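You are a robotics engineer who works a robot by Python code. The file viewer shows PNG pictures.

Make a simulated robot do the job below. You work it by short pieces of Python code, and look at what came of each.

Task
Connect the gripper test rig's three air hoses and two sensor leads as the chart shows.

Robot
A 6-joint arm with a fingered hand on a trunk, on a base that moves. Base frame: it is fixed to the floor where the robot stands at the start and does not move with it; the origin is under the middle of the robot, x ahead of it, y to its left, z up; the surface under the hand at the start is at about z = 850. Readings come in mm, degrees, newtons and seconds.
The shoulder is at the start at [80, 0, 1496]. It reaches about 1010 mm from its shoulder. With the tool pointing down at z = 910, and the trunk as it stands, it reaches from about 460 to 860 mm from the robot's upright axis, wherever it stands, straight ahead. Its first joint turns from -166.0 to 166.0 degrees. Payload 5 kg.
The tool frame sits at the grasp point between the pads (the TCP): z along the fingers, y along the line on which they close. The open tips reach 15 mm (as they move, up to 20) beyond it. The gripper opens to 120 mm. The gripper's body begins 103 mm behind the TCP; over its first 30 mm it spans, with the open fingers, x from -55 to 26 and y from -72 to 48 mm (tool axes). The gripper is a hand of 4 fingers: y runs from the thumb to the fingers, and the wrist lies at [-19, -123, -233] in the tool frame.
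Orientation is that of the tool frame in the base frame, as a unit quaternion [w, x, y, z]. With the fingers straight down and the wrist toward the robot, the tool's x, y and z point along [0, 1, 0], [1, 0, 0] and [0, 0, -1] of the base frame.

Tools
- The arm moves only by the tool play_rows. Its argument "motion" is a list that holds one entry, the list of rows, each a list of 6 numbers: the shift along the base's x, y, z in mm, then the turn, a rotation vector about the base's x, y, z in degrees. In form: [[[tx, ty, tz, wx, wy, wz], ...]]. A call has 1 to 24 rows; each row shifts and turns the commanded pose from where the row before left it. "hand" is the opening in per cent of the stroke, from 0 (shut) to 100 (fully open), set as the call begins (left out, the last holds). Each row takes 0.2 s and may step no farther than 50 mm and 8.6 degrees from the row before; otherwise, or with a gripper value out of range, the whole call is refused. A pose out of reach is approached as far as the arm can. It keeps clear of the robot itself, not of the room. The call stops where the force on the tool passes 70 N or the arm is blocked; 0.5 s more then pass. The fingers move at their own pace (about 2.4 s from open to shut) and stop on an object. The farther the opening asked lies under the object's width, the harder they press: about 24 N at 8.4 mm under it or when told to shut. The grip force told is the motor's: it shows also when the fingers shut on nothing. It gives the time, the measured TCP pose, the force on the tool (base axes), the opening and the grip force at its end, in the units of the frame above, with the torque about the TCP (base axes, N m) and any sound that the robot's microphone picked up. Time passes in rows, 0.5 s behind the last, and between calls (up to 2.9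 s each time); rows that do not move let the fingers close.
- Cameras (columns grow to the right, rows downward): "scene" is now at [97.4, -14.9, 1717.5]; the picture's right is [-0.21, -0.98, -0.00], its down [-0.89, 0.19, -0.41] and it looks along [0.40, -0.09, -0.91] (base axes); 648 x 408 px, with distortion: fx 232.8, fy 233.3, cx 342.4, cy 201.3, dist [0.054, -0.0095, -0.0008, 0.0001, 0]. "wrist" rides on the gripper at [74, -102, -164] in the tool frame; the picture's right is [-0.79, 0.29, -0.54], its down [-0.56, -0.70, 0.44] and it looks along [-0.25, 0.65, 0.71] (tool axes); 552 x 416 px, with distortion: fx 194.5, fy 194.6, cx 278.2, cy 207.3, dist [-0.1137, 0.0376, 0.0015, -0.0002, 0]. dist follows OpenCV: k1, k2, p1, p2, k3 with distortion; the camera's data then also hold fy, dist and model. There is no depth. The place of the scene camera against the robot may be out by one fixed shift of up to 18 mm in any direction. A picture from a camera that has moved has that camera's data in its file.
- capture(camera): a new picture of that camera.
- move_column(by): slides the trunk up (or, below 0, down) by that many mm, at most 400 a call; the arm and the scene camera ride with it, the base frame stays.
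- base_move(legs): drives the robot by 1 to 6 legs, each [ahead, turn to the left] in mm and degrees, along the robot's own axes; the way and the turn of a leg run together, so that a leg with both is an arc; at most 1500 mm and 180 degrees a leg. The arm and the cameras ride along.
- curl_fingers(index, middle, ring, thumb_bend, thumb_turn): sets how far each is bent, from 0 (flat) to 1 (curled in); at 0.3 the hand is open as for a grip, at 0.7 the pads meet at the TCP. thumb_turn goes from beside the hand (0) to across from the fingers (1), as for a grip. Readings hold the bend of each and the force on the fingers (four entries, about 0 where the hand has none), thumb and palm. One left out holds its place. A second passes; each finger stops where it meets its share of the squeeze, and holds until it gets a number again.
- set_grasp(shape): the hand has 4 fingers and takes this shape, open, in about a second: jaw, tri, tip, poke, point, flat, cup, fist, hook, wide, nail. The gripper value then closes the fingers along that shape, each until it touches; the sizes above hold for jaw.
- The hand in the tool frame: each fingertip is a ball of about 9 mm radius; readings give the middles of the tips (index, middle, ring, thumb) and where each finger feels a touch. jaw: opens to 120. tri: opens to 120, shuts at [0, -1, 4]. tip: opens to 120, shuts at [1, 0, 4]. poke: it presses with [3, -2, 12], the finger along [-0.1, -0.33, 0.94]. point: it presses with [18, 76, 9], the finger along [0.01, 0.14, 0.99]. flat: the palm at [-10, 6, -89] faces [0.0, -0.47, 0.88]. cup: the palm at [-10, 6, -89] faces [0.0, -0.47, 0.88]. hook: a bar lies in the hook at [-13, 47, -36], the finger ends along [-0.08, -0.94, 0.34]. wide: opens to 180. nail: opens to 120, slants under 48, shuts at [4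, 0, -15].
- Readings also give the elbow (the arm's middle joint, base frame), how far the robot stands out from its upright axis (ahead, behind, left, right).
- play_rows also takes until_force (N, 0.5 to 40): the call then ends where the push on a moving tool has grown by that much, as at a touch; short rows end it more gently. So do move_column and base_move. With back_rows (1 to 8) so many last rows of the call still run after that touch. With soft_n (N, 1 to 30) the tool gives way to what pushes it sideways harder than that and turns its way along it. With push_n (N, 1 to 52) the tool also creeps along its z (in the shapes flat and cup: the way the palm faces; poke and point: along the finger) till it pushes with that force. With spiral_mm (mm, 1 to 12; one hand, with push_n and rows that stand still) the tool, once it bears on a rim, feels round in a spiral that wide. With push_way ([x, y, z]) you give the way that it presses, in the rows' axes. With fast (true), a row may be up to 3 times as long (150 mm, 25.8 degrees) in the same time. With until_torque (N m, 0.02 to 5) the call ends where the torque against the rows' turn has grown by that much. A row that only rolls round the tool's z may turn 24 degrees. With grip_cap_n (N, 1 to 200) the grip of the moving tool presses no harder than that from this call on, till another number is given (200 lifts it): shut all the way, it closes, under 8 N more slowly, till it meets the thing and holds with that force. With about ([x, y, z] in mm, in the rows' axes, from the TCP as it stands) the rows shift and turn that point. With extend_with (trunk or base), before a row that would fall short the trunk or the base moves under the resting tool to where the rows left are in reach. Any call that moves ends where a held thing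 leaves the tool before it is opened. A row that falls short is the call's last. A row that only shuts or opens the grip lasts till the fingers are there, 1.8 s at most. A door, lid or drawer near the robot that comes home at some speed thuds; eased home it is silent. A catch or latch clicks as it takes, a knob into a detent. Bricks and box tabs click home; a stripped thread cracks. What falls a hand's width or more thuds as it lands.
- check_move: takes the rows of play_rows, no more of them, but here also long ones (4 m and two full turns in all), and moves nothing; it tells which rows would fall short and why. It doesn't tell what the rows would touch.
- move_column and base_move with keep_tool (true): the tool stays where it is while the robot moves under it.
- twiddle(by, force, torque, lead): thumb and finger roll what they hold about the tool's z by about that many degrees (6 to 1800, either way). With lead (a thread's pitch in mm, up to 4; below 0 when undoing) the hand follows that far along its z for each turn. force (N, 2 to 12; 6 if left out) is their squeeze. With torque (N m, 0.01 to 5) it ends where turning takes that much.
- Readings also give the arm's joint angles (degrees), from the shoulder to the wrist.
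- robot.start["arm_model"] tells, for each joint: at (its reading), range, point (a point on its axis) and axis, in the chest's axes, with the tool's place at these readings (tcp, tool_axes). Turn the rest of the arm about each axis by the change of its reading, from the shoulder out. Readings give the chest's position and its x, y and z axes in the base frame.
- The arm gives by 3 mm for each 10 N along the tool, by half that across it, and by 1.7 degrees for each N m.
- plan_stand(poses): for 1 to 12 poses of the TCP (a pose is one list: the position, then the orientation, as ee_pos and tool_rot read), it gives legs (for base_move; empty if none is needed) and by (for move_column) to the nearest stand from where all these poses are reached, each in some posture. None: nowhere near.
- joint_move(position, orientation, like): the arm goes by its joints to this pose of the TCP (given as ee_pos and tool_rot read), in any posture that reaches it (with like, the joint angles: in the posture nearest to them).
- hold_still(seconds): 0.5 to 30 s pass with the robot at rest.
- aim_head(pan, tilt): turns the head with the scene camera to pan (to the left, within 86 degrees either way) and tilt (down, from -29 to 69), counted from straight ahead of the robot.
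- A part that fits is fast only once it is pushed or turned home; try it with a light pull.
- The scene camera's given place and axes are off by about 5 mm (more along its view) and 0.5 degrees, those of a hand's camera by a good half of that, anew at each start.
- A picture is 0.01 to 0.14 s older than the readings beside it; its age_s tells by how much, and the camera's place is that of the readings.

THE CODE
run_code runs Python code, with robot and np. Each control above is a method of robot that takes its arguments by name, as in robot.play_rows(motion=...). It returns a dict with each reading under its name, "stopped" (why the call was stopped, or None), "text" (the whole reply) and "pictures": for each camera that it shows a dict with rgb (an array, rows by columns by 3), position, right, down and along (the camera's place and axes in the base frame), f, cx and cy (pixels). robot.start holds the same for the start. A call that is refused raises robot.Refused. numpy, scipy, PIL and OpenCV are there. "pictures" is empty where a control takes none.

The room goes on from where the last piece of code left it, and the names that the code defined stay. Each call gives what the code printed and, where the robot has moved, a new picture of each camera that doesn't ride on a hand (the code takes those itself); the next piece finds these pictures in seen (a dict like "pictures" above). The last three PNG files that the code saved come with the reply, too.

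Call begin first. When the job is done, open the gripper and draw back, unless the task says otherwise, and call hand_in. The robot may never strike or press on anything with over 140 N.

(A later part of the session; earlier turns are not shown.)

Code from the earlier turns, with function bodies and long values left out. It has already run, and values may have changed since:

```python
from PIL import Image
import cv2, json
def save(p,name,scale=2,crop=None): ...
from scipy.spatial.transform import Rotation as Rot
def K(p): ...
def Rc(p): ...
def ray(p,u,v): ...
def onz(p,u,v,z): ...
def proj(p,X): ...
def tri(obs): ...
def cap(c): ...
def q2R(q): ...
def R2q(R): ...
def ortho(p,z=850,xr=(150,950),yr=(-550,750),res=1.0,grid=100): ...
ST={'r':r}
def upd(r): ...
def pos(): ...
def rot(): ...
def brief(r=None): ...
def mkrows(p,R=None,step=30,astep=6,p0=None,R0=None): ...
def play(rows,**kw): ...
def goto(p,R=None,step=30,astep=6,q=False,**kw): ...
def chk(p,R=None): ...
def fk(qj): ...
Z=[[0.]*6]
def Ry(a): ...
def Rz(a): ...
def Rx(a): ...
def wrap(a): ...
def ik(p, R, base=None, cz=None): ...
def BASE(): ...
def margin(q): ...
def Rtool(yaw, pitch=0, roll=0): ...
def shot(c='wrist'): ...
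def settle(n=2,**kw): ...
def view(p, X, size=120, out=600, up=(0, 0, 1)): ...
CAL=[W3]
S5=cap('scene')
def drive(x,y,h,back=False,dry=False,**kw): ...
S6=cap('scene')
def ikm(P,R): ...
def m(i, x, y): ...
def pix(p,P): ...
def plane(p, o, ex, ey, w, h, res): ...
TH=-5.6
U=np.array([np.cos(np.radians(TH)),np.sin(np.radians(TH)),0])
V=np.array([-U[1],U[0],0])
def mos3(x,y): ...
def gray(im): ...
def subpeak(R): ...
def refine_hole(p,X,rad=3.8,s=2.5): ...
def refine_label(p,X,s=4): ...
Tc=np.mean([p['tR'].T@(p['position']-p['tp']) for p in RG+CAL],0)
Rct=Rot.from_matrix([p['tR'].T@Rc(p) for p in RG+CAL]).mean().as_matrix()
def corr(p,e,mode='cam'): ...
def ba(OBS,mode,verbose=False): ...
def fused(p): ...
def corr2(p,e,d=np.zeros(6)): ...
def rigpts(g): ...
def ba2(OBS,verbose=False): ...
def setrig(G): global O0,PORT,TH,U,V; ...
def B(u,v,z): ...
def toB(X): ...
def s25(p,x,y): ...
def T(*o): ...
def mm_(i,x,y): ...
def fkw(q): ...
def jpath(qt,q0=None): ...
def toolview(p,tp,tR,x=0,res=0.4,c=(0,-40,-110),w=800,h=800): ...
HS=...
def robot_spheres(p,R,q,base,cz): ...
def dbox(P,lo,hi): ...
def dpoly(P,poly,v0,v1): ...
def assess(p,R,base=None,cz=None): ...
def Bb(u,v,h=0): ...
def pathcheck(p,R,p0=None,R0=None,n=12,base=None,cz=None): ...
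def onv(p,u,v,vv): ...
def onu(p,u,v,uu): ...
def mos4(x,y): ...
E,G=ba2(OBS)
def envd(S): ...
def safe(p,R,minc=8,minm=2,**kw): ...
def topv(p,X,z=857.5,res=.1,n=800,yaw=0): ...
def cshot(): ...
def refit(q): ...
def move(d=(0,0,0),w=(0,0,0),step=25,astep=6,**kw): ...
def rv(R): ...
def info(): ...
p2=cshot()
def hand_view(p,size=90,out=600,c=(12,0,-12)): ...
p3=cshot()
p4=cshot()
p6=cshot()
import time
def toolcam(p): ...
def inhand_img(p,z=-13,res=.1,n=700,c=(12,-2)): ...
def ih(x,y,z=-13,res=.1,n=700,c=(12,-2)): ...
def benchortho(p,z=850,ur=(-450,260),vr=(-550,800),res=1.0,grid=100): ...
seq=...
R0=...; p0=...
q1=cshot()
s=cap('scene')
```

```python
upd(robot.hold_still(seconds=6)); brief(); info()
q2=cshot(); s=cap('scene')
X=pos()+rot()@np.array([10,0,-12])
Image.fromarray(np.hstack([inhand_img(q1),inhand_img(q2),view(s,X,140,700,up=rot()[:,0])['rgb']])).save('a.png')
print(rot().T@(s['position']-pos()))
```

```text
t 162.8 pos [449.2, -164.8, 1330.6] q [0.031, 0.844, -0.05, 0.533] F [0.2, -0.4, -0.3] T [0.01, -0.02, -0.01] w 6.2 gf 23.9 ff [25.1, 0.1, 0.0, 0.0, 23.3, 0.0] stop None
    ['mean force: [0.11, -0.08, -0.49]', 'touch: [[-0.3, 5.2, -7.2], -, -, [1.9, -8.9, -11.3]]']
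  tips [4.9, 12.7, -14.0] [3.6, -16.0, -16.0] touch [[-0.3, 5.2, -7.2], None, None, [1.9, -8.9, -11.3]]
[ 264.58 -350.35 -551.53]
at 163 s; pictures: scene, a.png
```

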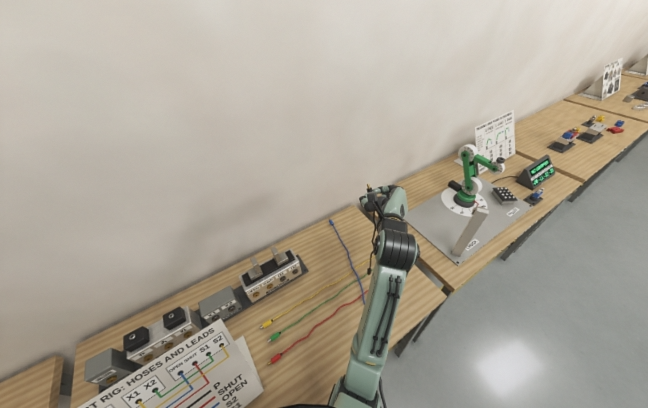

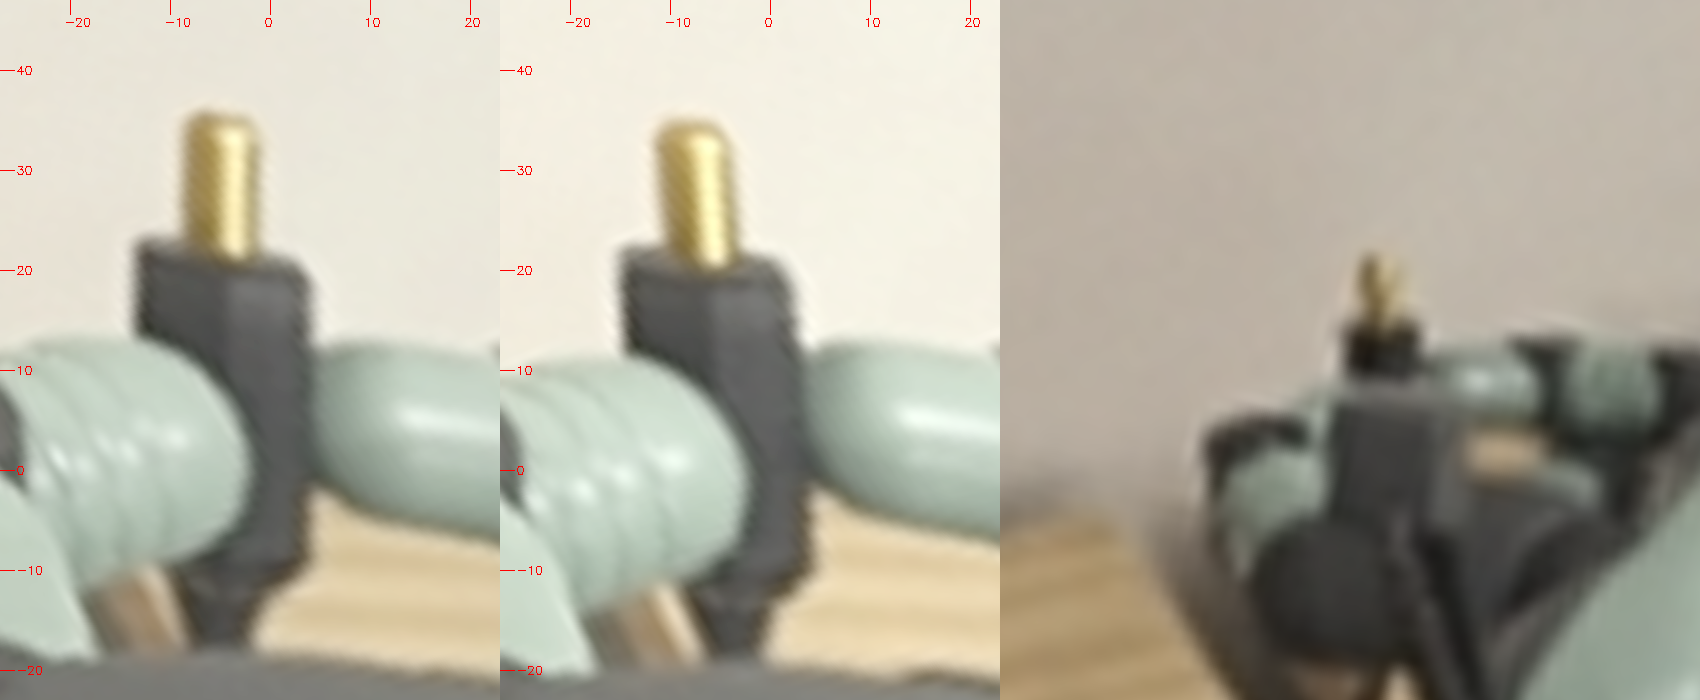

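```python
L=[]
for i in range(4):
    play(Z*5); r=ST['r']; print(r['time_s'],r['grip_width'],r['finger_force'],r['finger forces'],r['fingertips'][0],r['fingertips'][3],r['touch'][0],r['touch'][3]); L.append(cshot())
Image.fromarray(np.hstack([inhand_img(q) for q in L])).save('a.png')
```

```text
164.7 6.4 24.5 [23.7, 0.1, 0.0, 0.1, 21.5, 0.0] [4.9, 11.0, -13.8] [3.6, -16.0, -16.0] [0.3, 5.2, -7.5] [3.2, -9.8, -12.4]
165.8 6.4 24.5 [23.8, 0.0, 0.0, 0.1, 21.4, 0.0] [4.9, 11.0, -13.8] [3.6, -16.0, -16.0] [-1.0, 4.9, -8.4] [2.7, -10.4, -12.0]
166.9 6.4 24.3 [23.8, 0.0, 0.0, 0.0, 21.5, 0.0] [4.9, 11.0, -13.8] [3.6, -16.0, -16.0] [0.4, 5.8, -8.5] [3.2, -9.8, -11.9]
168.0 6.4 24.6 [23.7, 0.0, 0.0, 0.0, 21.5, 0.1] [4.9, 11.0, -13.8] [3.6, -16.0, -16.0] [-0.2, 5.4, -8.0] [3.1, -9.5, -12.0]
at 168 s; pictures: scene, a.png
```

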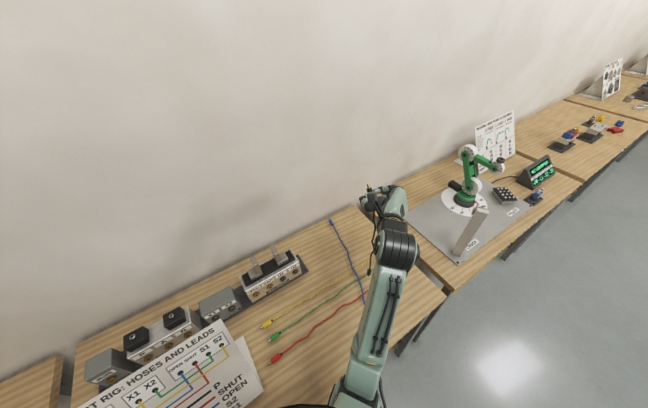

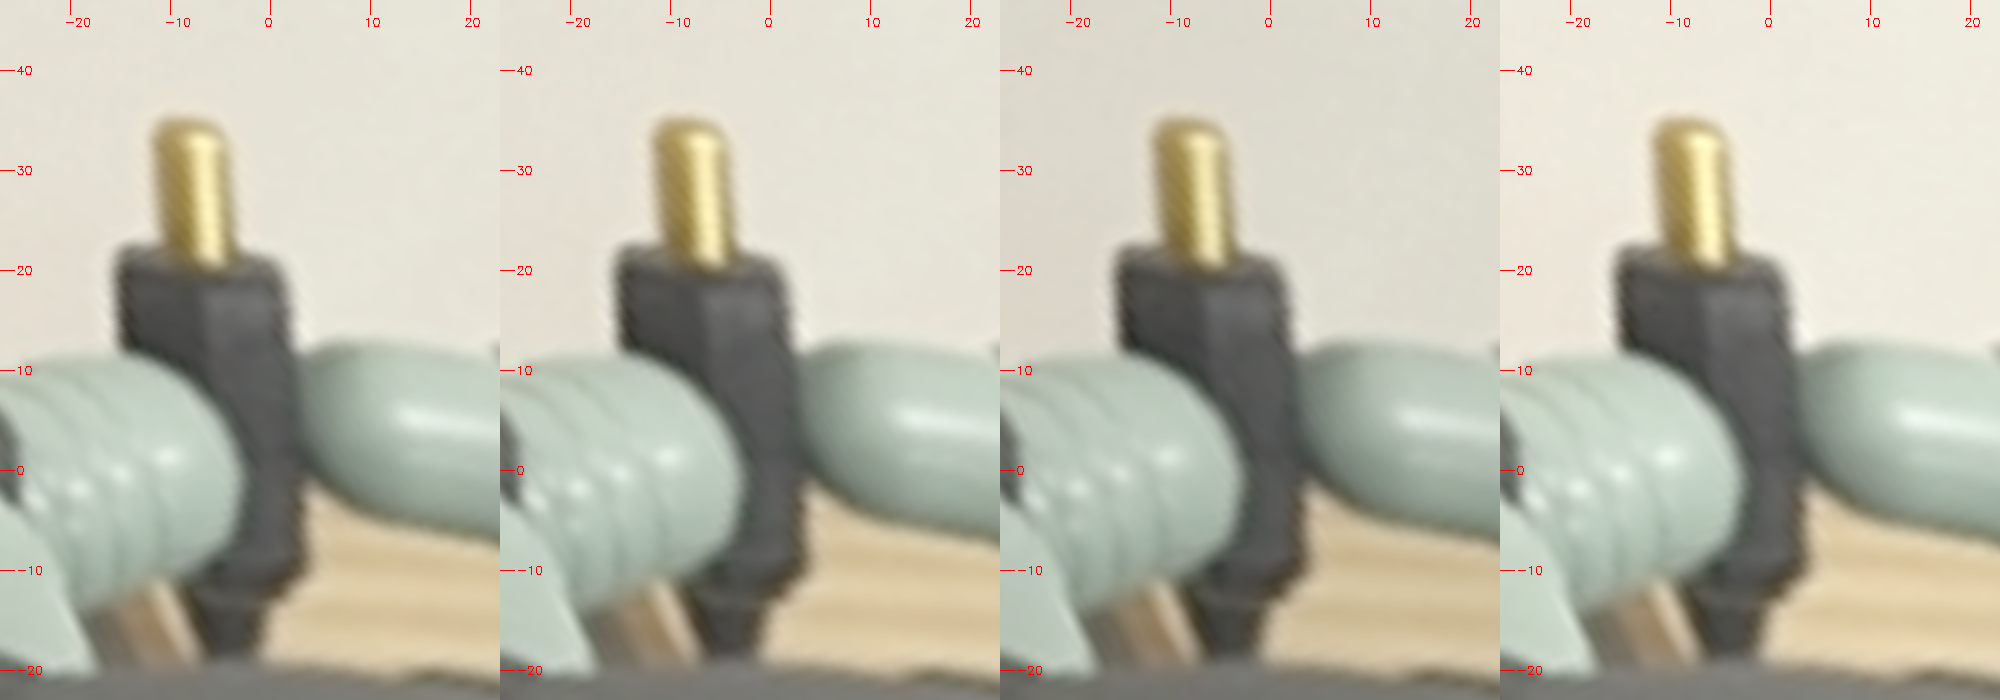

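```python
from scipy.optimize import minimize
from scipy.spatial import ConvexHull
DH=dict(rp=3.15,lp=15.5,ch=1.0,af=15.0,lb=26.5,lc=4.0,rc=0.62,lboot=6.,rb1=4.6,rb2=3.0,rcab=2.5,fc=0.6)
def plug_polys(D):
    # axis +x, origin at the body's front face; returns list of (group, vertices), drawn rear to front per visibility
    def ring(x,r,n,ph=0): a=np.radians(ph)+np.arange(n)*2*np.pi/n; return np.c_[np.full(n,x),r*np.cos(a),r*np.sin(a)]
    Rr=D['af']/np.sqrt(3); parts=[]
    def loft(name,rings,caps,grp):
        F=[]
        for k,(a,b) in enumerate(zip(rings[:-1],rings[1:])):
            n=len(a)
            for i in range(n): F.append((f'{name}{k}_{i//grp}',np.array([a[i],b[i],b[(i+1)%n],a[(i+1)%n]])))
        if caps[0]: F.append((name+'F',rings[0]))
        if caps[1]: F.append((name+'R',rings[-1][::-1]))
        parts.append(F)
    x1=-D['lb'];x2=x1-D['lc'];x3=x2-D['lboot']
    loft('cab',[ring(x3,D['rcab'],12),ring(x3-5,D['rcab'],12)],(0,1),12)
    loft('boot',[ring(x2,D['rb1'],12),ring(x3,D['rb2'],12)],(0,1),3)
    loft('body',[ring(0,Rr-D['fc'],6),ring(-D['fc'],Rr,6),ring(x1,Rr,6),ring(x2,Rr*D['rc'],6)],(1,1),1)
    loft('pin',[ring(D['lp'],D['rp']-D['ch'],24),ring(D['lp']-D['ch']*1.5,D['rp'],24),ring(0,D['rp'],24)],(1,0),2)
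    return parts
def Rplug(yaw,pitch,roll): return Rz(yaw)@Ry(pitch)@Rx(roll)
SS=6
def render(cam,o,R,D,roi,sig=0.6):
    x0,y0,x1,y1=roi; W,H=x1-x0,y1-y0
    lab=np.zeros((H*SS,W*SS),np.uint8); names={}
    cp=R.T@(cam['position']-o); parts=plug_polys(D)
    order=[0,1,2,3] if cp[0]>0 else ([3,0,1,2] if cp[0]>-D['lb']-D['lc'] else [3,2,1,0])
    for k in order:
        for nm,v in parts[k]:
            n=np.cross(v[1]-v[0],v[2]-v[1])
            if n@(cp-v[0])<=0: continue
            uv=(pix(cam,v@R.T+o)-[x0,y0]+.5)*SS-.5
            names.setdefault(nm,len(names)+1); cv2.fillConvexPoly(lab,np.round(uv*16).astype(np.int32),names[nm],8,4)
    n=len(names)+1
    idx=(np.arange(H*SS)[:,None]//SS*W+np.arange(W*SS)[None,:]//SS)*n+lab
    Cv=np.bincount(idx.ravel(),minlength=H*W*n).reshape(H,W,n).astype(np.float32)/SS**2
    Cv=cv2.GaussianBlur(Cv,(5,5),sig).reshape(H,W,n)
    return Cv,names
def fit_cost(cam,img,o,R,D,roi,mask,ret=False,sig=0.6):
    Cv,names=render(cam,o,R,D,roi,sig); H,W,n=Cv.shape
    yy,xx=np.mgrid[:H,:W]; xx=xx/W*2-1;yy=yy/H*2-1
    bg=Cv[...,0]
    # background: smooth radial basis
    Bs=[bg*np.exp(-((xx-a)**2+(yy-b)**2)/0.35) for a in (-1,-.33,.33,1) for b in (-1,-.33,.33,1)]
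    A=np.concatenate([np.stack(Bs,-1),Cv[...,1:]],-1)
    Am=A[mask].astype(np.float64);Y=img[mask]
    # tie neighbouring tiny facets with a weak ridge to the mean of the part
    grp=np.array([[nm.startswith(g) for nm in names] for g in ('pin','body','boot','cab')],float)
    Reg=np.zeros((0,A.shape[2]))
    for g in grp:
        if g.sum()>0:
            M=np.diag(g)-np.outer(g,g)/g.sum(); Reg=np.vstack([Reg,np.c_[np.zeros((len(g),16)),M*0.25]])
    c=np.linalg.solve(Am.T@Am+Reg.T@Reg+1e-4*np.eye(A.shape[2]),Am.T@Y)
    res=Am@c-Y; cost=np.sum(np.sqrt(1+(res**2).sum(1)/100)-1)
    return (cost,(A@c)) if ret else cost
def prep(cam,o,R,D,finger=True,band=4):
    P=np.array([[x,y,z] for x in (D['lp'],-36) for y in (-9,9) for z in (-9,9)])@R.T+o
    uv=pix(cam,P); roi=(int(uv[:,0].min())-4,int(uv[:,1].min())-4,int(uv[:,0].max())+5,int(uv[:,1].max())+5)
    img=cam['rgb'][roi[1]:roi[3],roi[0]:roi[2]].astype(np.float64)
    Cv,names=render(cam,o,R,D,roi); fg=(Cv[...,0]<.7).astype(np.uint8)
    mask=cv2.dilate(fg,cv2.getStructuringElement(cv2.MORPH_ELLIPSE,(2*band+1,2*band+1)))>0
    return roi,img,mask
def show_fit(img,mod,mask,s=10):
    a=np.hstack([img,np.where(mask[...,None],mod,0),np.where(mask[...,None],128+2*(img-mod),0)])
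    return cv2.resize(np.clip(a,0,255).astype(np.uint8),None,fx=s,fy=s,interpolation=cv2.INTER_NEAREST)
CALc=[corr2(p,E) for p in CAL]
o=np.array([240.5,-36.0,857.5]); t0=time.time()
res=[];ims=[]
for cam in (CALc[0],CALc[1],CALc[2],CALc[4]):
    R=Rplug(153,0,0); roi,img,mask=prep(cam,o,R,DH)
    keys=['rp','lp','af','lb','lc']
    def f(x):
        D=dict(DH);D.update({k:DH[k]+x[3+i]*.5 for i,k in enumerate(keys)})
        return fit_cost(cam,img,o+[x[0],x[1],0],Rplug(153+x[2]*2,0,0),D,roi,mask)
    x=np.zeros(8)
    for it in range(2):
        s_=minimize(f,x,method='Nelder-Mead',options=dict(initial_simplex=np.vstack([x,x+np.eye(8)*(1.2 if it==0 else .4)]),maxfev=450,xatol=.02,fatol=.05)); x=s_.x
    D=dict(DH);D.update({k:DH[k]+x[3+i]*.5 for i,k in enumerate(keys)})
    print(x[:2],153+x[2]*2,{k:round(D[k],2) for k in keys},s_.fun,time.time()-t0)
    ims.append(show_fit(img,fit_cost(cam,img,o+[x[0],x[1],0],Rplug(153+x[2]*2,0,0),D,roi,mask,True)[1],mask,6))
Wm=max(i.shape[1] for i in ims)
Image.fromarray(np.vstack([np.pad(i,((0,0),(0,Wm-i.shape[1]),(0,0))) for i in ims])).save('a.png')
```

```text
[3.59 1.04] 151.3740614954677 {'rp': np.float64(3.16), 'lp': np.float64(13.78), 'af': np.float64(14.51), 'lb': np.float64(27.57), 'lc': np.float64(4.24)} 881.4947960431741 17.18171501159668
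[3.78 1.5 ] 151.58790428661337 {'rp': np.float64(2.89), 'lp': np.float64(13.75), 'af': np.float64(14.7), 'lb': np.float64(28.44), 'lc': np.float64(3.98)} 619.8455854136362 31.59471869468689
[3.39 2.62] 151.46645250108335 {'rp': np.float64(2.85), 'lp': np.float64(14.06), 'af': np.float64(14.13), 'lb': np.float64(28.13), 'lc': np.float64(4.42)} 431.726356970339 41.46988868713379
[ 1.51 -1.27] 150.79450381215906 {'rp': np.float64(3.78), 'lp': np.float64(13.85), 'af': np.float64(13.74), 'lb': np.float64(27.26), 'lc': np.float64(4.76)} 1080.7954033814863 52.80182933807373
at 168 s; pictures: a.png
```

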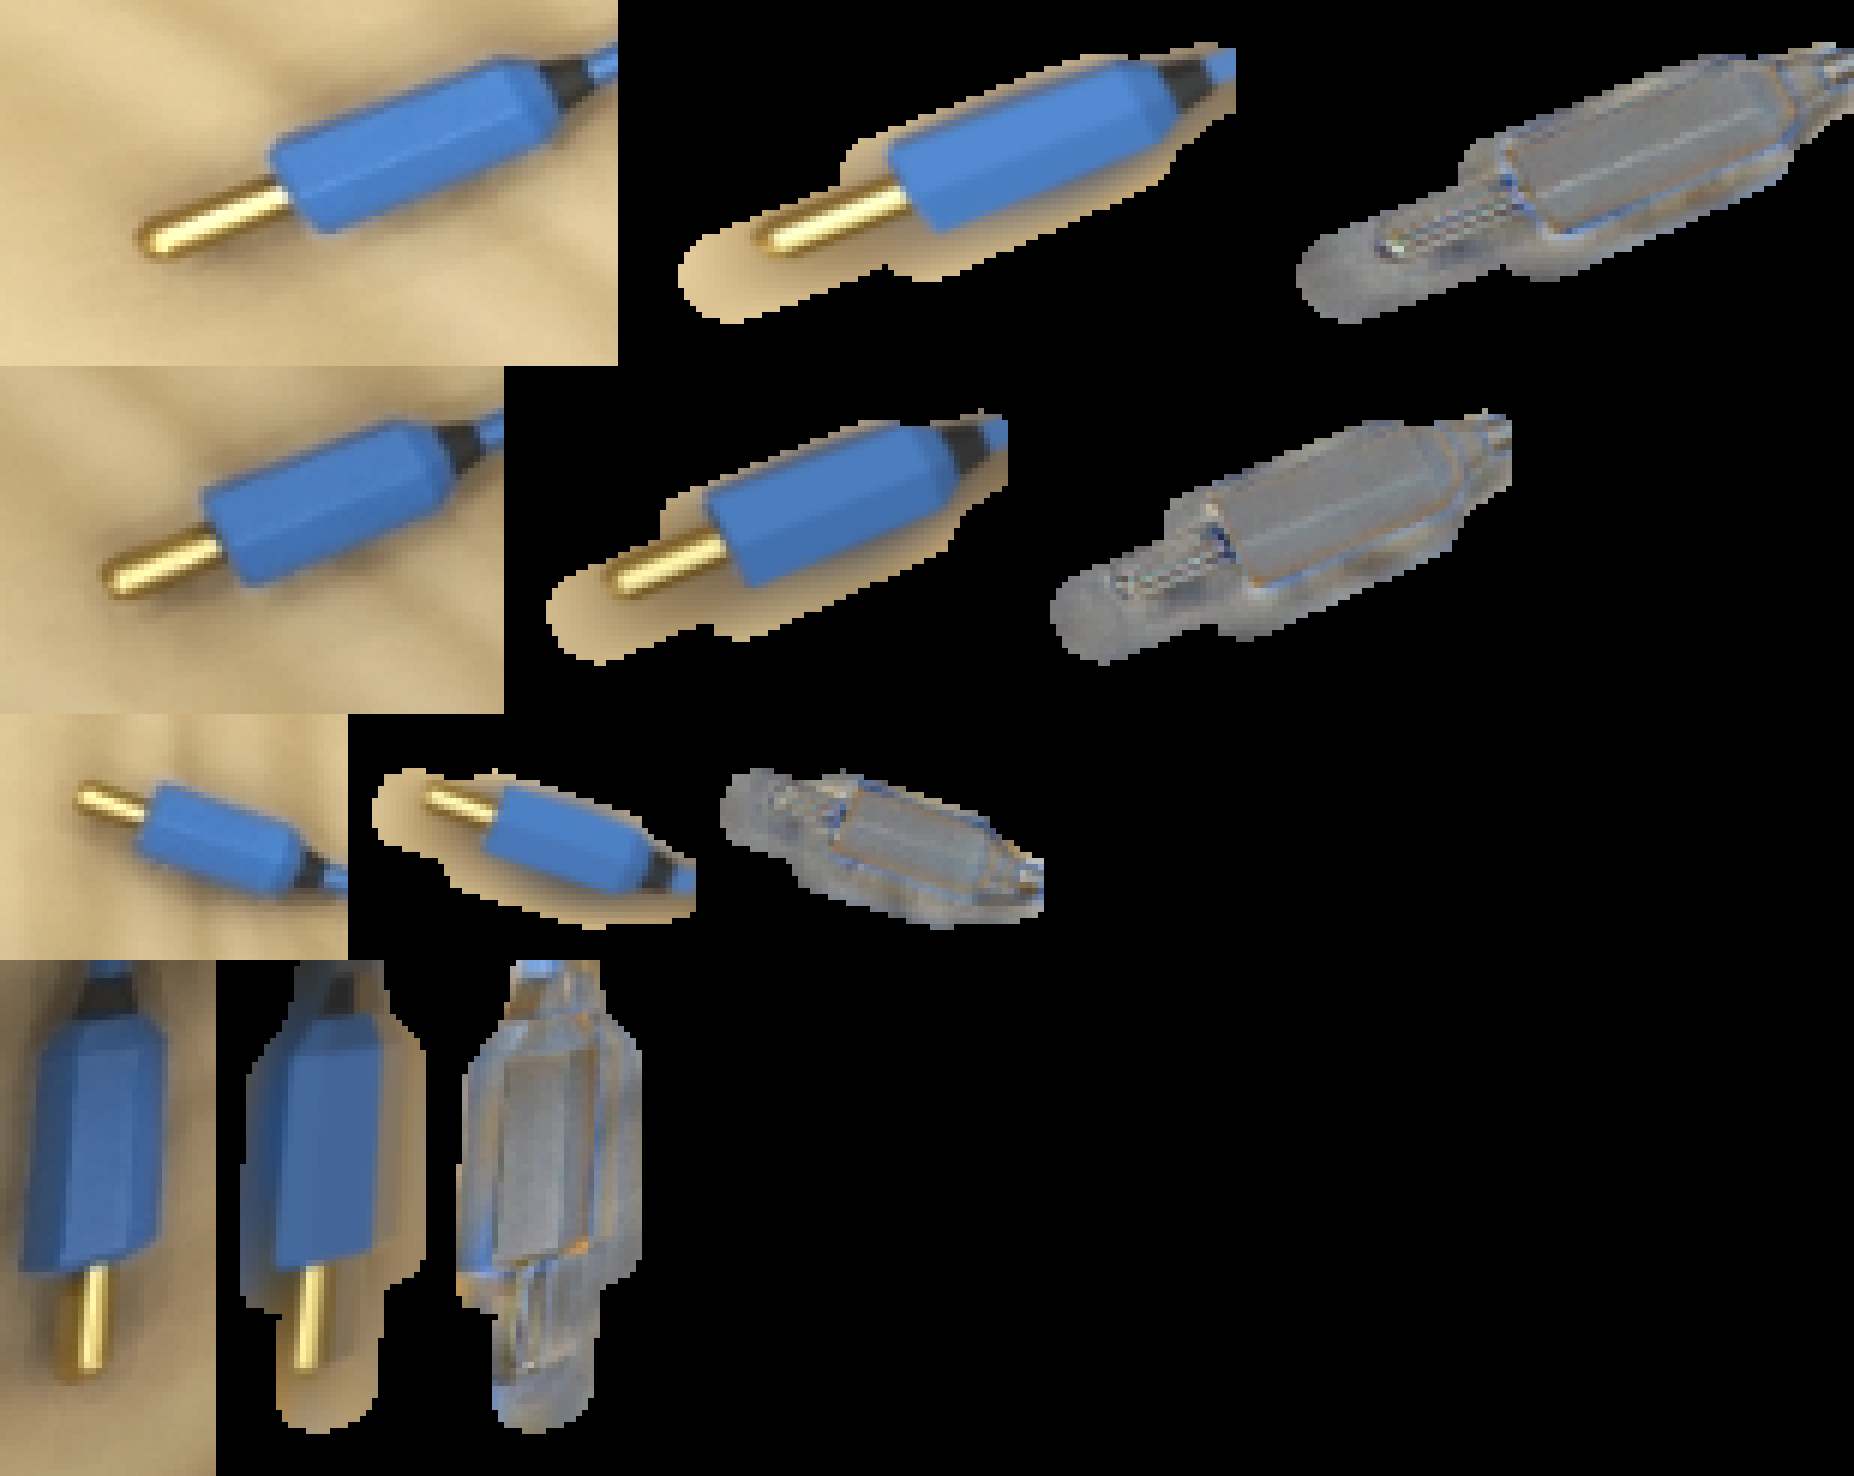

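```python
DH.update(rp=3.0,lp=14.0,af=14.7,lb=28.,lc=4.1)
def finger_mask(cam,roi):
    im=cv2.GaussianBlur(cam['rgb'][roi[1]:roi[3],roi[0]:roi[2]].astype(np.float32),(3,3),.6)
    r,g,b=im[...,0],im[...,1],im[...,2]
    m=(g>r+1.5)&(g>b+3)&((g-np.minimum(r,b))/(g+1)<0.36)
    m=cv2.morphologyEx(m.astype(np.uint8),cv2.MORPH_OPEN,np.ones((3,3),np.uint8))
    m=cv2.morphologyEx(m,cv2.MORPH_CLOSE,np.ones((5,5),np.uint8))
    m=cv2.dilate(m,cv2.getStructuringElement(cv2.MORPH_ELLIPSE,(5,5)))>0
    yy,xx=np.mgrid[roi[1]:roi[3],roi[0]:roi[2]]
    n=cv2.undistortPoints(np.stack([xx,yy],-1).reshape(-1,1,2).astype(float),K(cam),np.array(cam['dist'],float))[:,0]
    d=np.c_[n,np.ones(len(n))]@Rc(cam).T; P=cam['position']+d*((-13-cam['position'][2])/d[:,2])[:,None]; P=P.reshape(*xx.shape,3)
    return m|(P[...,0]<-17)|((P[...,0]<8)&(P[...,1]<-9))
def fit_hand(p,D=DH,x0=None,ymid=None,fix=None,rolls=(0,20,40),show=True):
    cam=toolcam(p); tips=p['tips']
    if ymid is None: ymid=(tips[0][1]+tips[3][1])/2
    # x: front-face x, apparent y at the pinch (plane z=-12), apparent yaw, pitch, roll, depth
    if x0 is None: x0=np.array([19,-3,-3,0,0,0.])
    def pose(x):
        c=np.array([4,x[1],-12.]); d=c-cam['position']; d/=d[2]; c=c+d*x[5]
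        R=Rplug(x[2]+0.62*x[3],x[3],x[4])   # pitch>0: tip toward -z (up)
        return c+R[:,0]*(x[0]-4-x[5]*d[0]*0),R,c
    best=None
    x=np.array(x0,float)
    for stage in range(3):
        o,R,c=pose(x); roi,img,mask=prep(cam,o,R,D,band=5 if stage==0 else 3); mask&=~finger_mask(cam,roi)
        def f(x):
            o,R,c=pose(x); return fit_cost(cam,img,o,R,D,roi,mask)+8*((c[1]-ymid)/1.0)**2+3*((c[2]+11.5)/2.5)**2
        if stage==0:
            c_=[(f(x+[a,b,g,0,0,0]),a,b,g) for a in (-3,-1.5,0,1.5,3) for b in (-3,-1.5,0,1.5,3) for g in (-5,0,5)]; _,a,b,g=min(c_); x=x+[a,b,g,0,0,0]
            c_=[(f(np.r_[x[:3],pt,rl,0]),pt,rl) for pt in (-10,-5,0,5,10) for rl in range(-30,30,10)]; _,x[3],x[4]=min(c_)
        st=np.array([.8,.8,2,3,6,1.])*(1 if stage<2 else .5)
        s_=minimize(f,x,method='Nelder-Mead',options=dict(initial_simplex=np.vstack([x,x+np.diag(st)*(-1)**stage]),maxfev=260,xatol=.05,fatol=.1)); x=s_.x
    o,R,c=pose(x); a=R[:,0]
    out=dict(x=x,o=o,R=R,tip=o+a*D['lp'],a=a,c=c,cost=s_.fun,yaw=np.degrees(np.arctan2(a[1],a[0])),pitch=np.degrees(np.arcsin(-a[2])))
    out['prof']=[round(minimize(lambda y:f(x+[y[0],y[1],y[2],dp,0,0]),np.zeros(3),method='Nelder-Mead',options=dict(initial_simplex=np.vstack([np.zeros(3),np.diag([.3,.3,.7])]),maxfev=40)).fun-s_.fun) for dp in (-6,-3,3,6)]
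    out['im']=show_fit(img,fit_cost(cam,img,o,R,D,roi,mask,True)[1],mask,6)
    print('tip',out['tip'],'pinch',c,'yaw %.1f pitch-up %.1f roll %.0f'%(out['yaw'],out['pitch'],x[4]),'cost %.0f'%s_.fun,'prof',out['prof'])
    return out
def stack(ims,name):
    Wm=max(i.shape[1] for i in ims); Image.fromarray(np.vstack([np.pad(i,((0,0),(0,Wm-i.shape[1]),(0,0))) for i in ims])).save(name)
t0=time.time()
F=[fit_hand(q) for q in (p4,p6,q1,L[0],L[3])]; print(time.time()-t0)
stack([f['im'] for f in F],'a.png')
```

```text
tip [ 31.95  -5.82 -13.03] pinch [  4.2   -2.3  -12.43] yaw -7.2 pitch-up 1.2 roll 2 cost 198 prof [64, 8, 5, 53]
tip [ 32.77  -4.01 -12.38] pinch [  4.31  -3.06 -12.68] yaw -1.9 pitch-up -0.6 roll -6 cost 322 prof [54, 20, 37, 144]
tip [33.86 -2.26 -8.68] pinch [ 2.93 -3.13 -9.67] yaw 1.6 pitch-up -1.8 roll 2 cost 364 prof [-68, -39, 63, 186]
tip [33.34 -5.93 -9.09] pinch [ 3.07 -4.2  -9.96] yaw -3.3 pitch-up -1.7 roll 4 cost 373 prof [-46, -33, 72, 203]
tip [33.22 -5.29 -8.1 ] pinch [ 2.84 -3.85 -9.46] yaw -2.7 pitch-up -2.6 roll 5 cost 365 prof [-34, -27, 74, 264]
66.7421886920929
at 168 s; pictures: a.png
```

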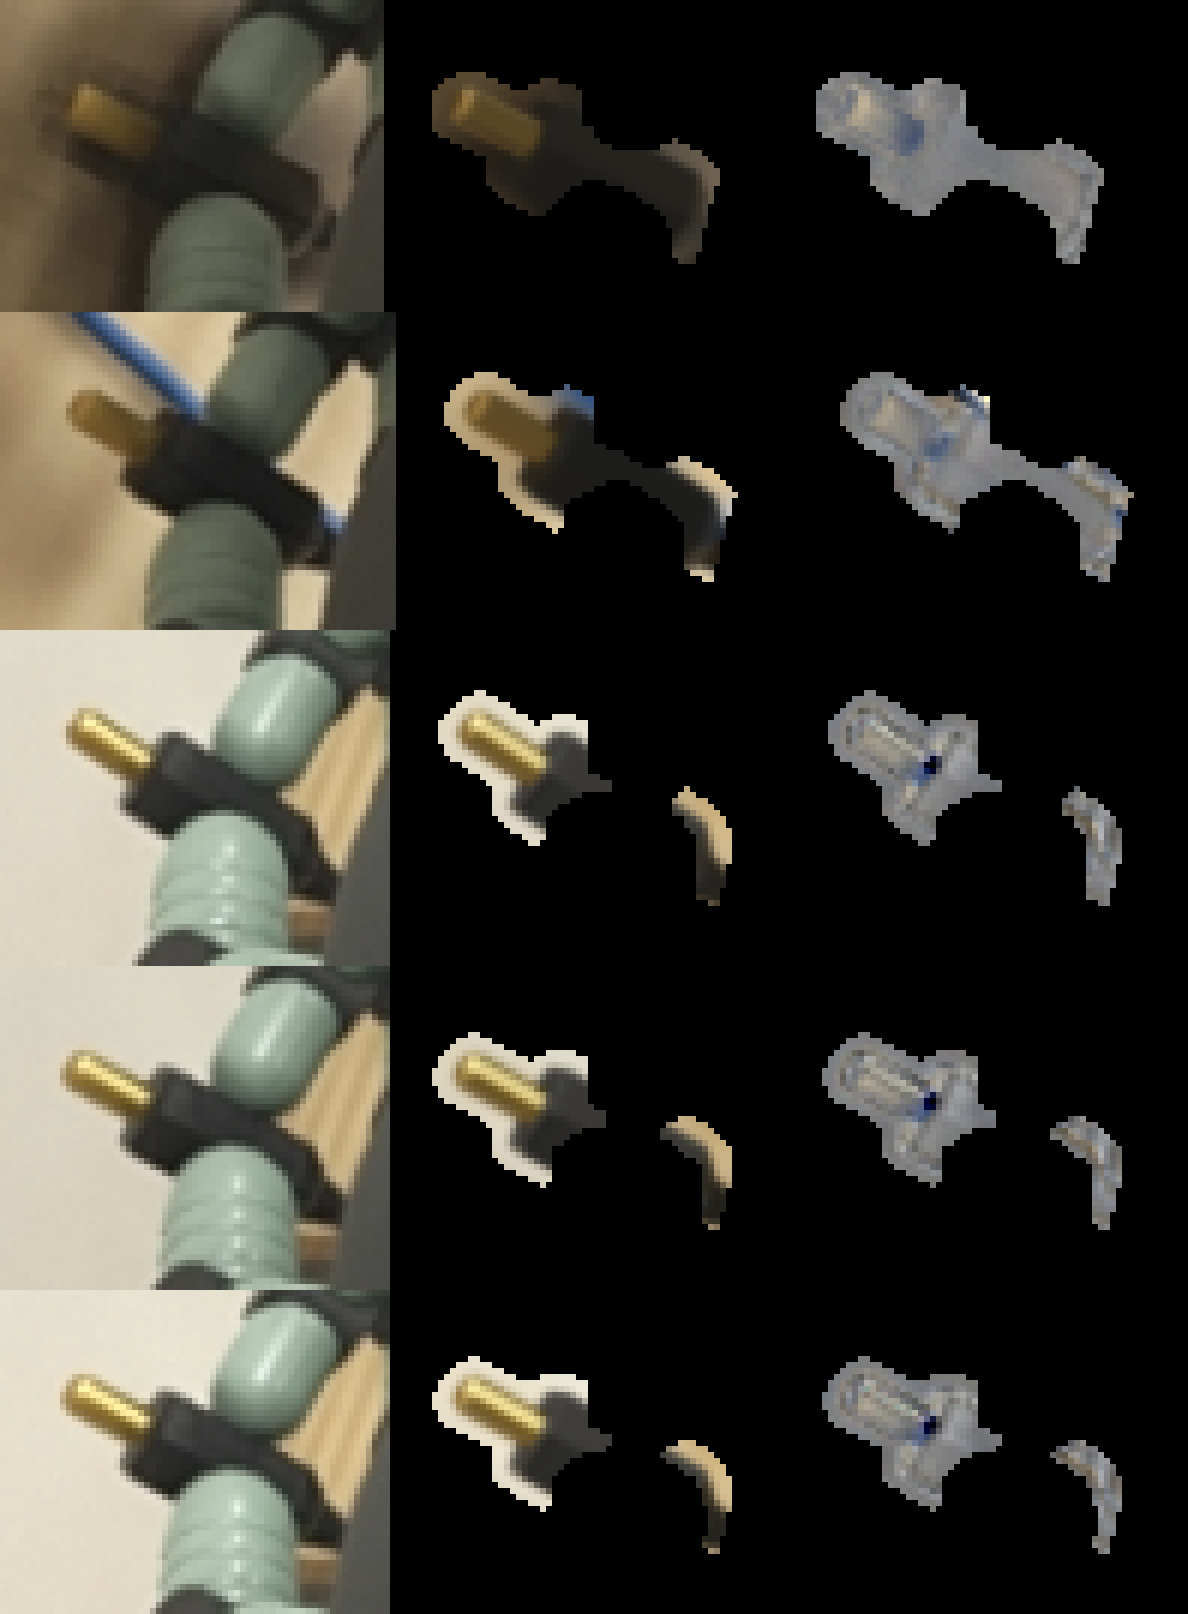

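```python
def finger_mask(cam,roi):
    im=cv2.GaussianBlur(cam['rgb'][roi[1]:roi[3],roi[0]:roi[2]].astype(np.float32),(3,3),.6)
    r,g,b=im[...,0],im[...,1],im[...,2]
    m=(g>r+2.5)&(g>b+4)&((g-np.minimum(r,b))/(g+1)<0.36)&(g>45)
    m=cv2.morphologyEx(m.astype(np.uint8),cv2.MORPH_OPEN,np.ones((3,3),np.uint8))
    m=cv2.morphologyEx(m,cv2.MORPH_CLOSE,np.ones((3,3),np.uint8))
    m=cv2.dilate(m,cv2.getStructuringElement(cv2.MORPH_CROSS,(3,3)))>0
    yy,xx=np.mgrid[roi[1]:roi[3],roi[0]:roi[2]]
    n=cv2.undistortPoints(np.stack([xx,yy],-1).reshape(-1,1,2).astype(float),K(cam),np.array(cam['dist'],float))[:,0]
    d=np.c_[n,np.ones(len(n))]@Rc(cam).T; P=cam['position']+d*((-13-cam['position'][2])/d[:,2])[:,None]; P=P.reshape(*xx.shape,3)
    return m|(P[...,0]<-17)|((P[...,0]<8)&(P[...,1]<-9))
def fit_hand(p,D=DH,x0=None,ymid=None,zprior=(-11.5,2.5),quiet=False):
    cam=toolcam(p); tips=p['tips']
    if ymid is None: ymid=(tips[0][1]+tips[3][1])/2
    first=x0 is None
    if first: x0=np.array([19,-3,-3,0,0,0.])
    def hit(P,z): d=P-cam['position']; return cam['position']+d*(z-cam['position'][2])/d[2]
    def pose(x):
        # apparent (plane z=-12) front-face point and pinch point; depth and pitch move them along their rays
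        ca=np.array([4,x[1],-12.]); fa=ca+(x[0]-4)*np.array([1,np.tan(np.radians(x[2])),0])
        c=hit(ca,-12+x[5]); o=hit(fa,-12+x[5]-(x[0]-4)*np.tan(np.radians(x[3])))
        a=(o-c)/np.linalg.norm(o-c)
        return o,Rplug(np.degrees(np.arctan2(a[1],a[0])),np.degrees(np.arcsin(-a[2])),x[4]),c
    x=np.array(x0,float)
    for stage in range(3):
        o,R,c=pose(x); roi,img,mask=prep(cam,o,R,D,band=5 if stage==0 else 3); mask&=~finger_mask(cam,roi)
        def f(x):
            o,R,c=pose(x); return fit_cost(cam,img,o,R,D,roi,mask)+8*((c[1]-ymid)/1.0)**2+8*((c[2]-zprior[0])/zprior[1])**2
        if stage==0 and first:
            c_=[(f(x+[a,b,g,0,0,0]),a,b,g) for a in (-3,-1.5,0,1.5,3) for b in (-3,-1.5,0,1.5,3) for g in (-5,0,5)]; _,a,b,g=min(c_); x=x+[a,b,g,0,0,0]
        if stage<2:
            c_=[(f(np.r_[x[:3],pt,rl,x[5]]),pt,rl) for pt in (-15,-10,-5,0,5,10) for rl in range(-30,30,10)]; _,x[3],x[4]=min(c_)
        st=np.array([.6,.6,1.5,3,6,1.])*(1 if stage<2 else .5)
        s_=minimize(f,x,method='Nelder-Mead',options=dict(initial_simplex=np.vstack([x,x+np.diag(st)*(-1)**stage]),maxfev=230,xatol=.05,fatol=.1)); x=s_.x
    o,R,c=pose(x); a=R[:,0]
    out=dict(x=x,o=o,R=R,tip=o+a*D['lp'],a=a,c=c,cost=s_.fun,yaw=np.degrees(np.arctan2(a[1],a[0])),pitch=np.degrees(np.arcsin(-a[2])))
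    out['prof']=[round(minimize(lambda y:f(x+[y[0],y[1],y[2],dp,0,0]),np.zeros(3),method='Nelder-Mead',options=dict(initial_simplex=np.vstack([np.zeros(3),np.diag([.3,.3,.7])]),maxfev=30)).fun-s_.fun) for dp in (-6,-3,3,6)]
    out['im']=show_fit(img,fit_cost(cam,img,o,R,D,roi,mask,True)[1],mask,6)
    print('tip',out['tip'],'pinch',c,'yaw %.1f pitch-up %.1f roll %.0f'%(out['yaw'],out['pitch'],x[4]),'cost %.0f'%s_.fun,'prof',out['prof'],'ymid',round(ymid,1))
    return out
t0=time.time()
F=[fit_hand(q) for q in (p4,p6,q1,L[0],L[3])]; print(time.time()-t0)
stack([f['im'] for f in F],'a.png')
```

```text
tip [ 32.06  -6.13 -13.74] pinch [  4.2   -2.25 -12.43] yaw -7.9 pitch-up 2.7 roll 0 cost 353 prof [6, 2, 3, 27] ymid -2.8
tip [ 32.83  -4.08 -12.57] pinch [  4.46  -3.29 -13.  ] yaw -1.6 pitch-up -0.9 roll -5 cost 511 prof [62, 25, 27, 88] ymid -2.8
tip [33.21  1.09 -3.17] pinch [ 2.69 -2.88 -9.13] yaw 7.4 pitch-up -11.0 roll -5 cost 352 prof [89, 20, 12, 60] ymid -1.8
tip [32.43 -2.1  -2.67] pinch [ 2.28 -3.19 -8.24] yaw 2.1 pitch-up -10.5 roll 5 cost 392 prof [104, 26, 14, 40] ymid -2.5
tip [32.95 -2.89 -4.12] pinch [ 2.8  -3.88 -9.37] yaw 1.9 pitch-up -9.9 roll -4 cost 406 prof [148, 20, 29, 56] ymid -2.5
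68.49691486358643
at 168 s; pictures: a.png
```

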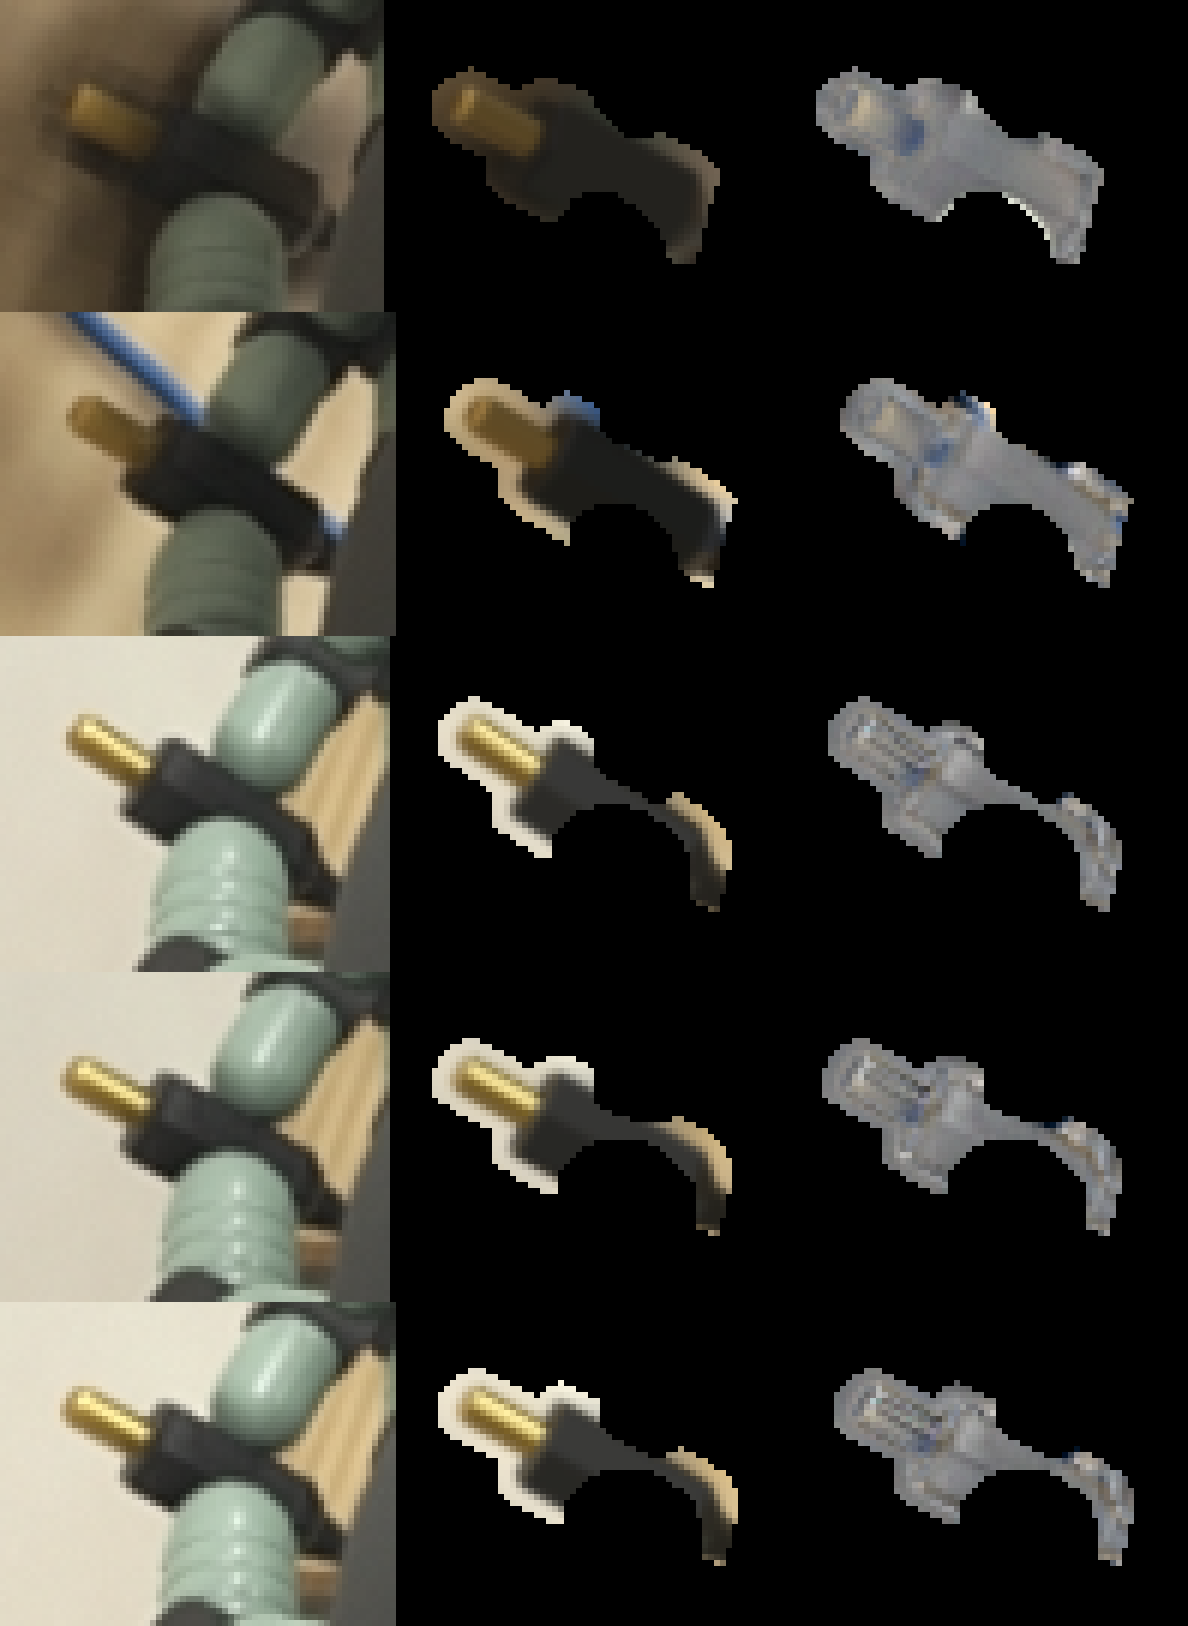

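```python
seq=[(B(-100,-200,1500),Rtool(TH+15,85)),(B(-170,-60,1640),Rtool(TH+50,90))]
p0,R0=pos(),rot()
for p_,R in seq: print(pathcheck(p_,R,p0,R0)); p0,R0=p_,R
for p_,R in seq: safe(p_,R,step=15,astep=4)
upd(robot.aim_head(pan=-35,tilt=22)); settle(4); brief(); info()
q3=cshot(); s3=cap('scene'); print(rot().T@(s3['position']-pos()))
X=pos()+rot()@np.array([5,0,-12])
Image.fromarray(np.hstack([inhand_img(q3),view(s3,X,140,700,up=rot()[:,0])['rgb']])).save('a.png')
```

```text
(11, 2, [59, 24, 0, 135, 37, -77, 74], {})
(9, 3, [68, 43, 0, 136, 81, -90, 89], {})
t 176.7 pos [430.4, 18.0, 1638.8] q [-0.26, 0.656, 0.263, 0.658] F [0.3, 0.3, -0.9] T [0.03, 0.0, 0.02] w 6.4 gf 23.6 ff [22.6, 0.0, 0.1, 0.0, 21.7, 0.1] stop None
    ['mean force: [-0.12, 0.11, -0.63]', 'touch: [[0.5, 4.4, -8.6], -, -, [3.8, -9.9, -11.5]]', "joints allow a turn about the tool's z of: [40.0, -180.0]"]
  tips [4.9, 11.0, -13.8] [3.6, -16.0, -16.0] touch [[0.5, 4.4, -8.6], None, None, [3.8, -9.9, -11.5]]
[ 212.37 -356.27  -87.95]
at 177 s; pictures: scene, a.png
```

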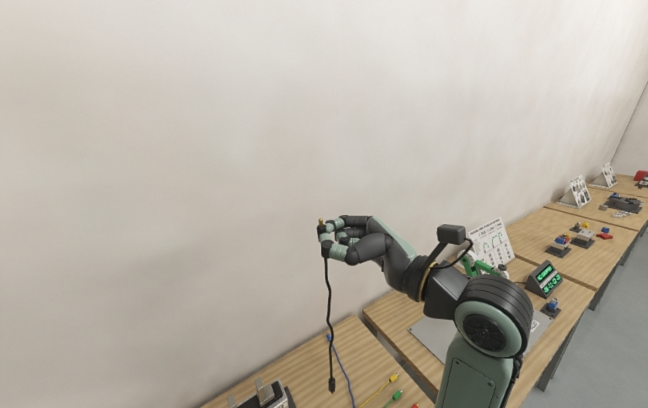

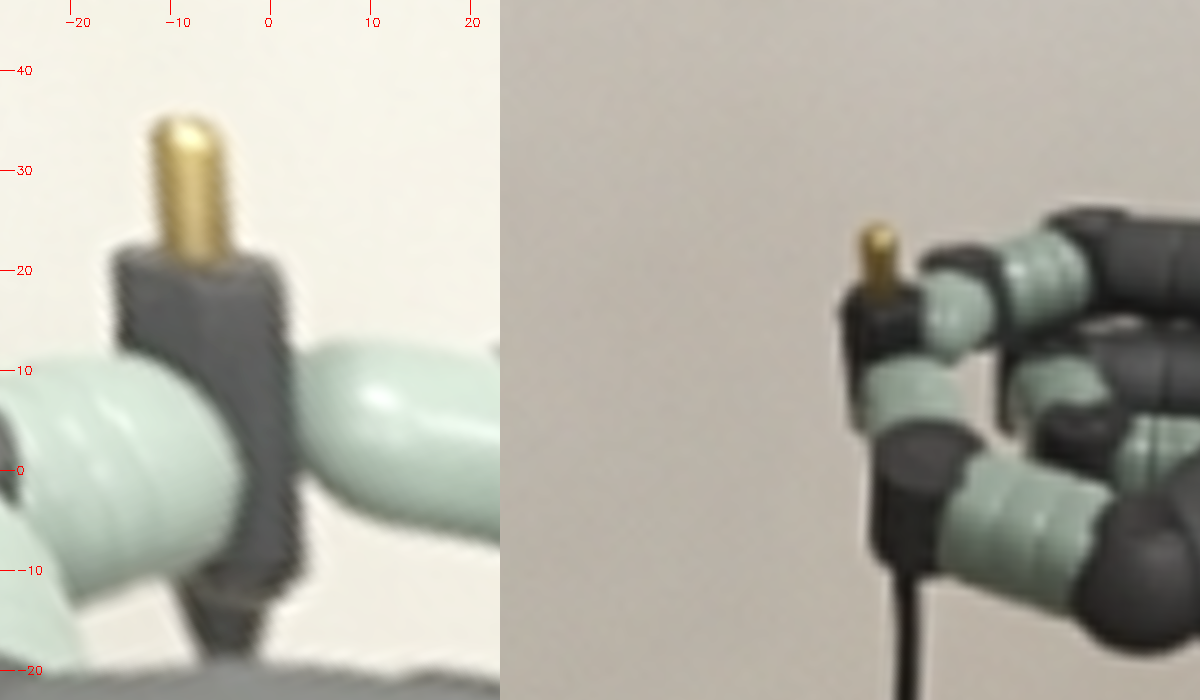

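```python
def bB(): b=BASE(); x=toB([b[0],b[1],0]); return np.array([x[0],x[1],wrap(b[2]-TH)])
def bm(legs,**kw):
    r=upd(robot.base_move(legs=[[float(a),float(b)] for a,b in legs],**kw)); print('base',bB(),'tcp',toB(pos()),'w',r['grip_width'],'stop',r['stopped'],r['joint angles'])
    if r['stopped']: brief(); raise RuntimeError('base stop')
    return r
print(safe(B(0,-150,1640),Rtool(TH+15,90),step=15,astep=4)); print(bB())
b=bB(); tgt=np.array([-785,600]); d=tgt-b[:2]; h=np.degrees(np.arctan2(-d[1],-d[0])); print(h,np.linalg.norm(d))
bm([[0,h-b[2]]],keep_tool=True)
s=cap('scene'); save(s,'a.png',1.5)
```

```text
(10, 5, [42, 44, 0, 130, 20, -84, 88], {})
[-626.52  164.09    0.37]
-70.02070698977624 463.8273228258189
base [-626.01  164.05  -71.12] tcp [  -4.6  -159.63 1641.3 ] w 6.6 stop None [-42.5, 43.8, 0.0, 129.8, 5.6, -83.7, 89.5]
at 192 s; pictures: scene, a.png
```

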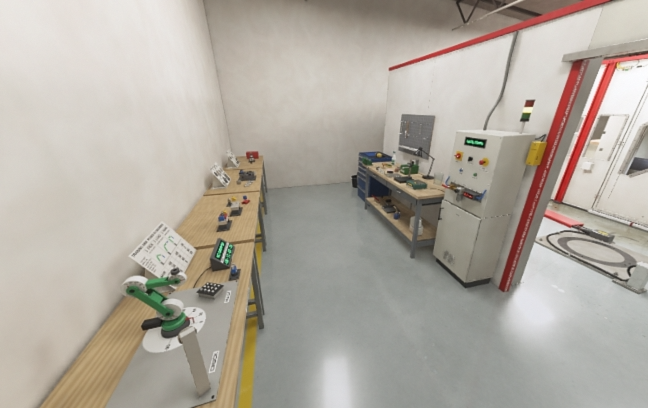

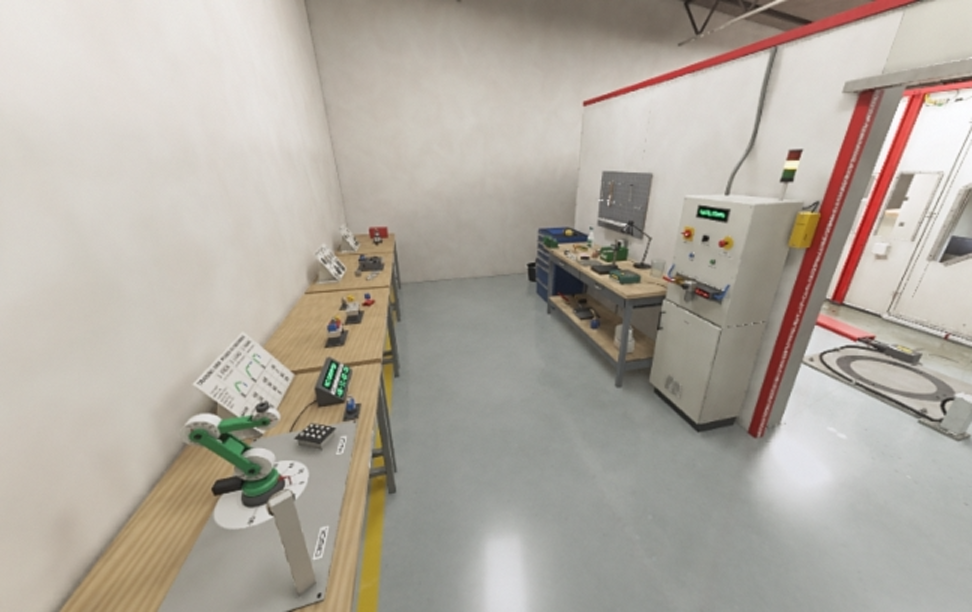

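```python
bm([[0,2.5]],keep_tool=True)
b=bB(); bm([[-(600-b[1])/np.sin(np.radians(-b[2])),0]])
b=bB(); bm([[0,-b[2]]],keep_tool=True)
upd(robot.aim_head(pan=0,tilt=40)); info()
s=cap('scene'); save(s,'a.png',2)
```

```text
base [-625.75  164.38  -68.56] tcp [  -5.43 -158.62 1639.6 ] w 6.6 stop None [-39.4, 43.7, 0.0, 130.2, 6.4, -84.0, 89.4]
base [-796.29  597.29  -68.35] tcp [-174.41  275.58 1640.6 ] w 6.6 stop None [-39.4, 43.7, 0.0, 130.2, 6.3, -84.0, 89.4]
base [-797.58  597.94    0.5 ] tcp [-172.5   281.55 1639.3 ] w 6.2 stop None [42.2, 43.8, 0.0, 129.8, 19.6, -84.0, 87.9]
  tips [5.6, 11.4, -14.4] [3.6, -16.0, -16.0] touch [[1.8, 6.0, -8.4], None, None, [4.5, -8.8, -10.4]]
at 212 s; pictures: scene, a.png
```

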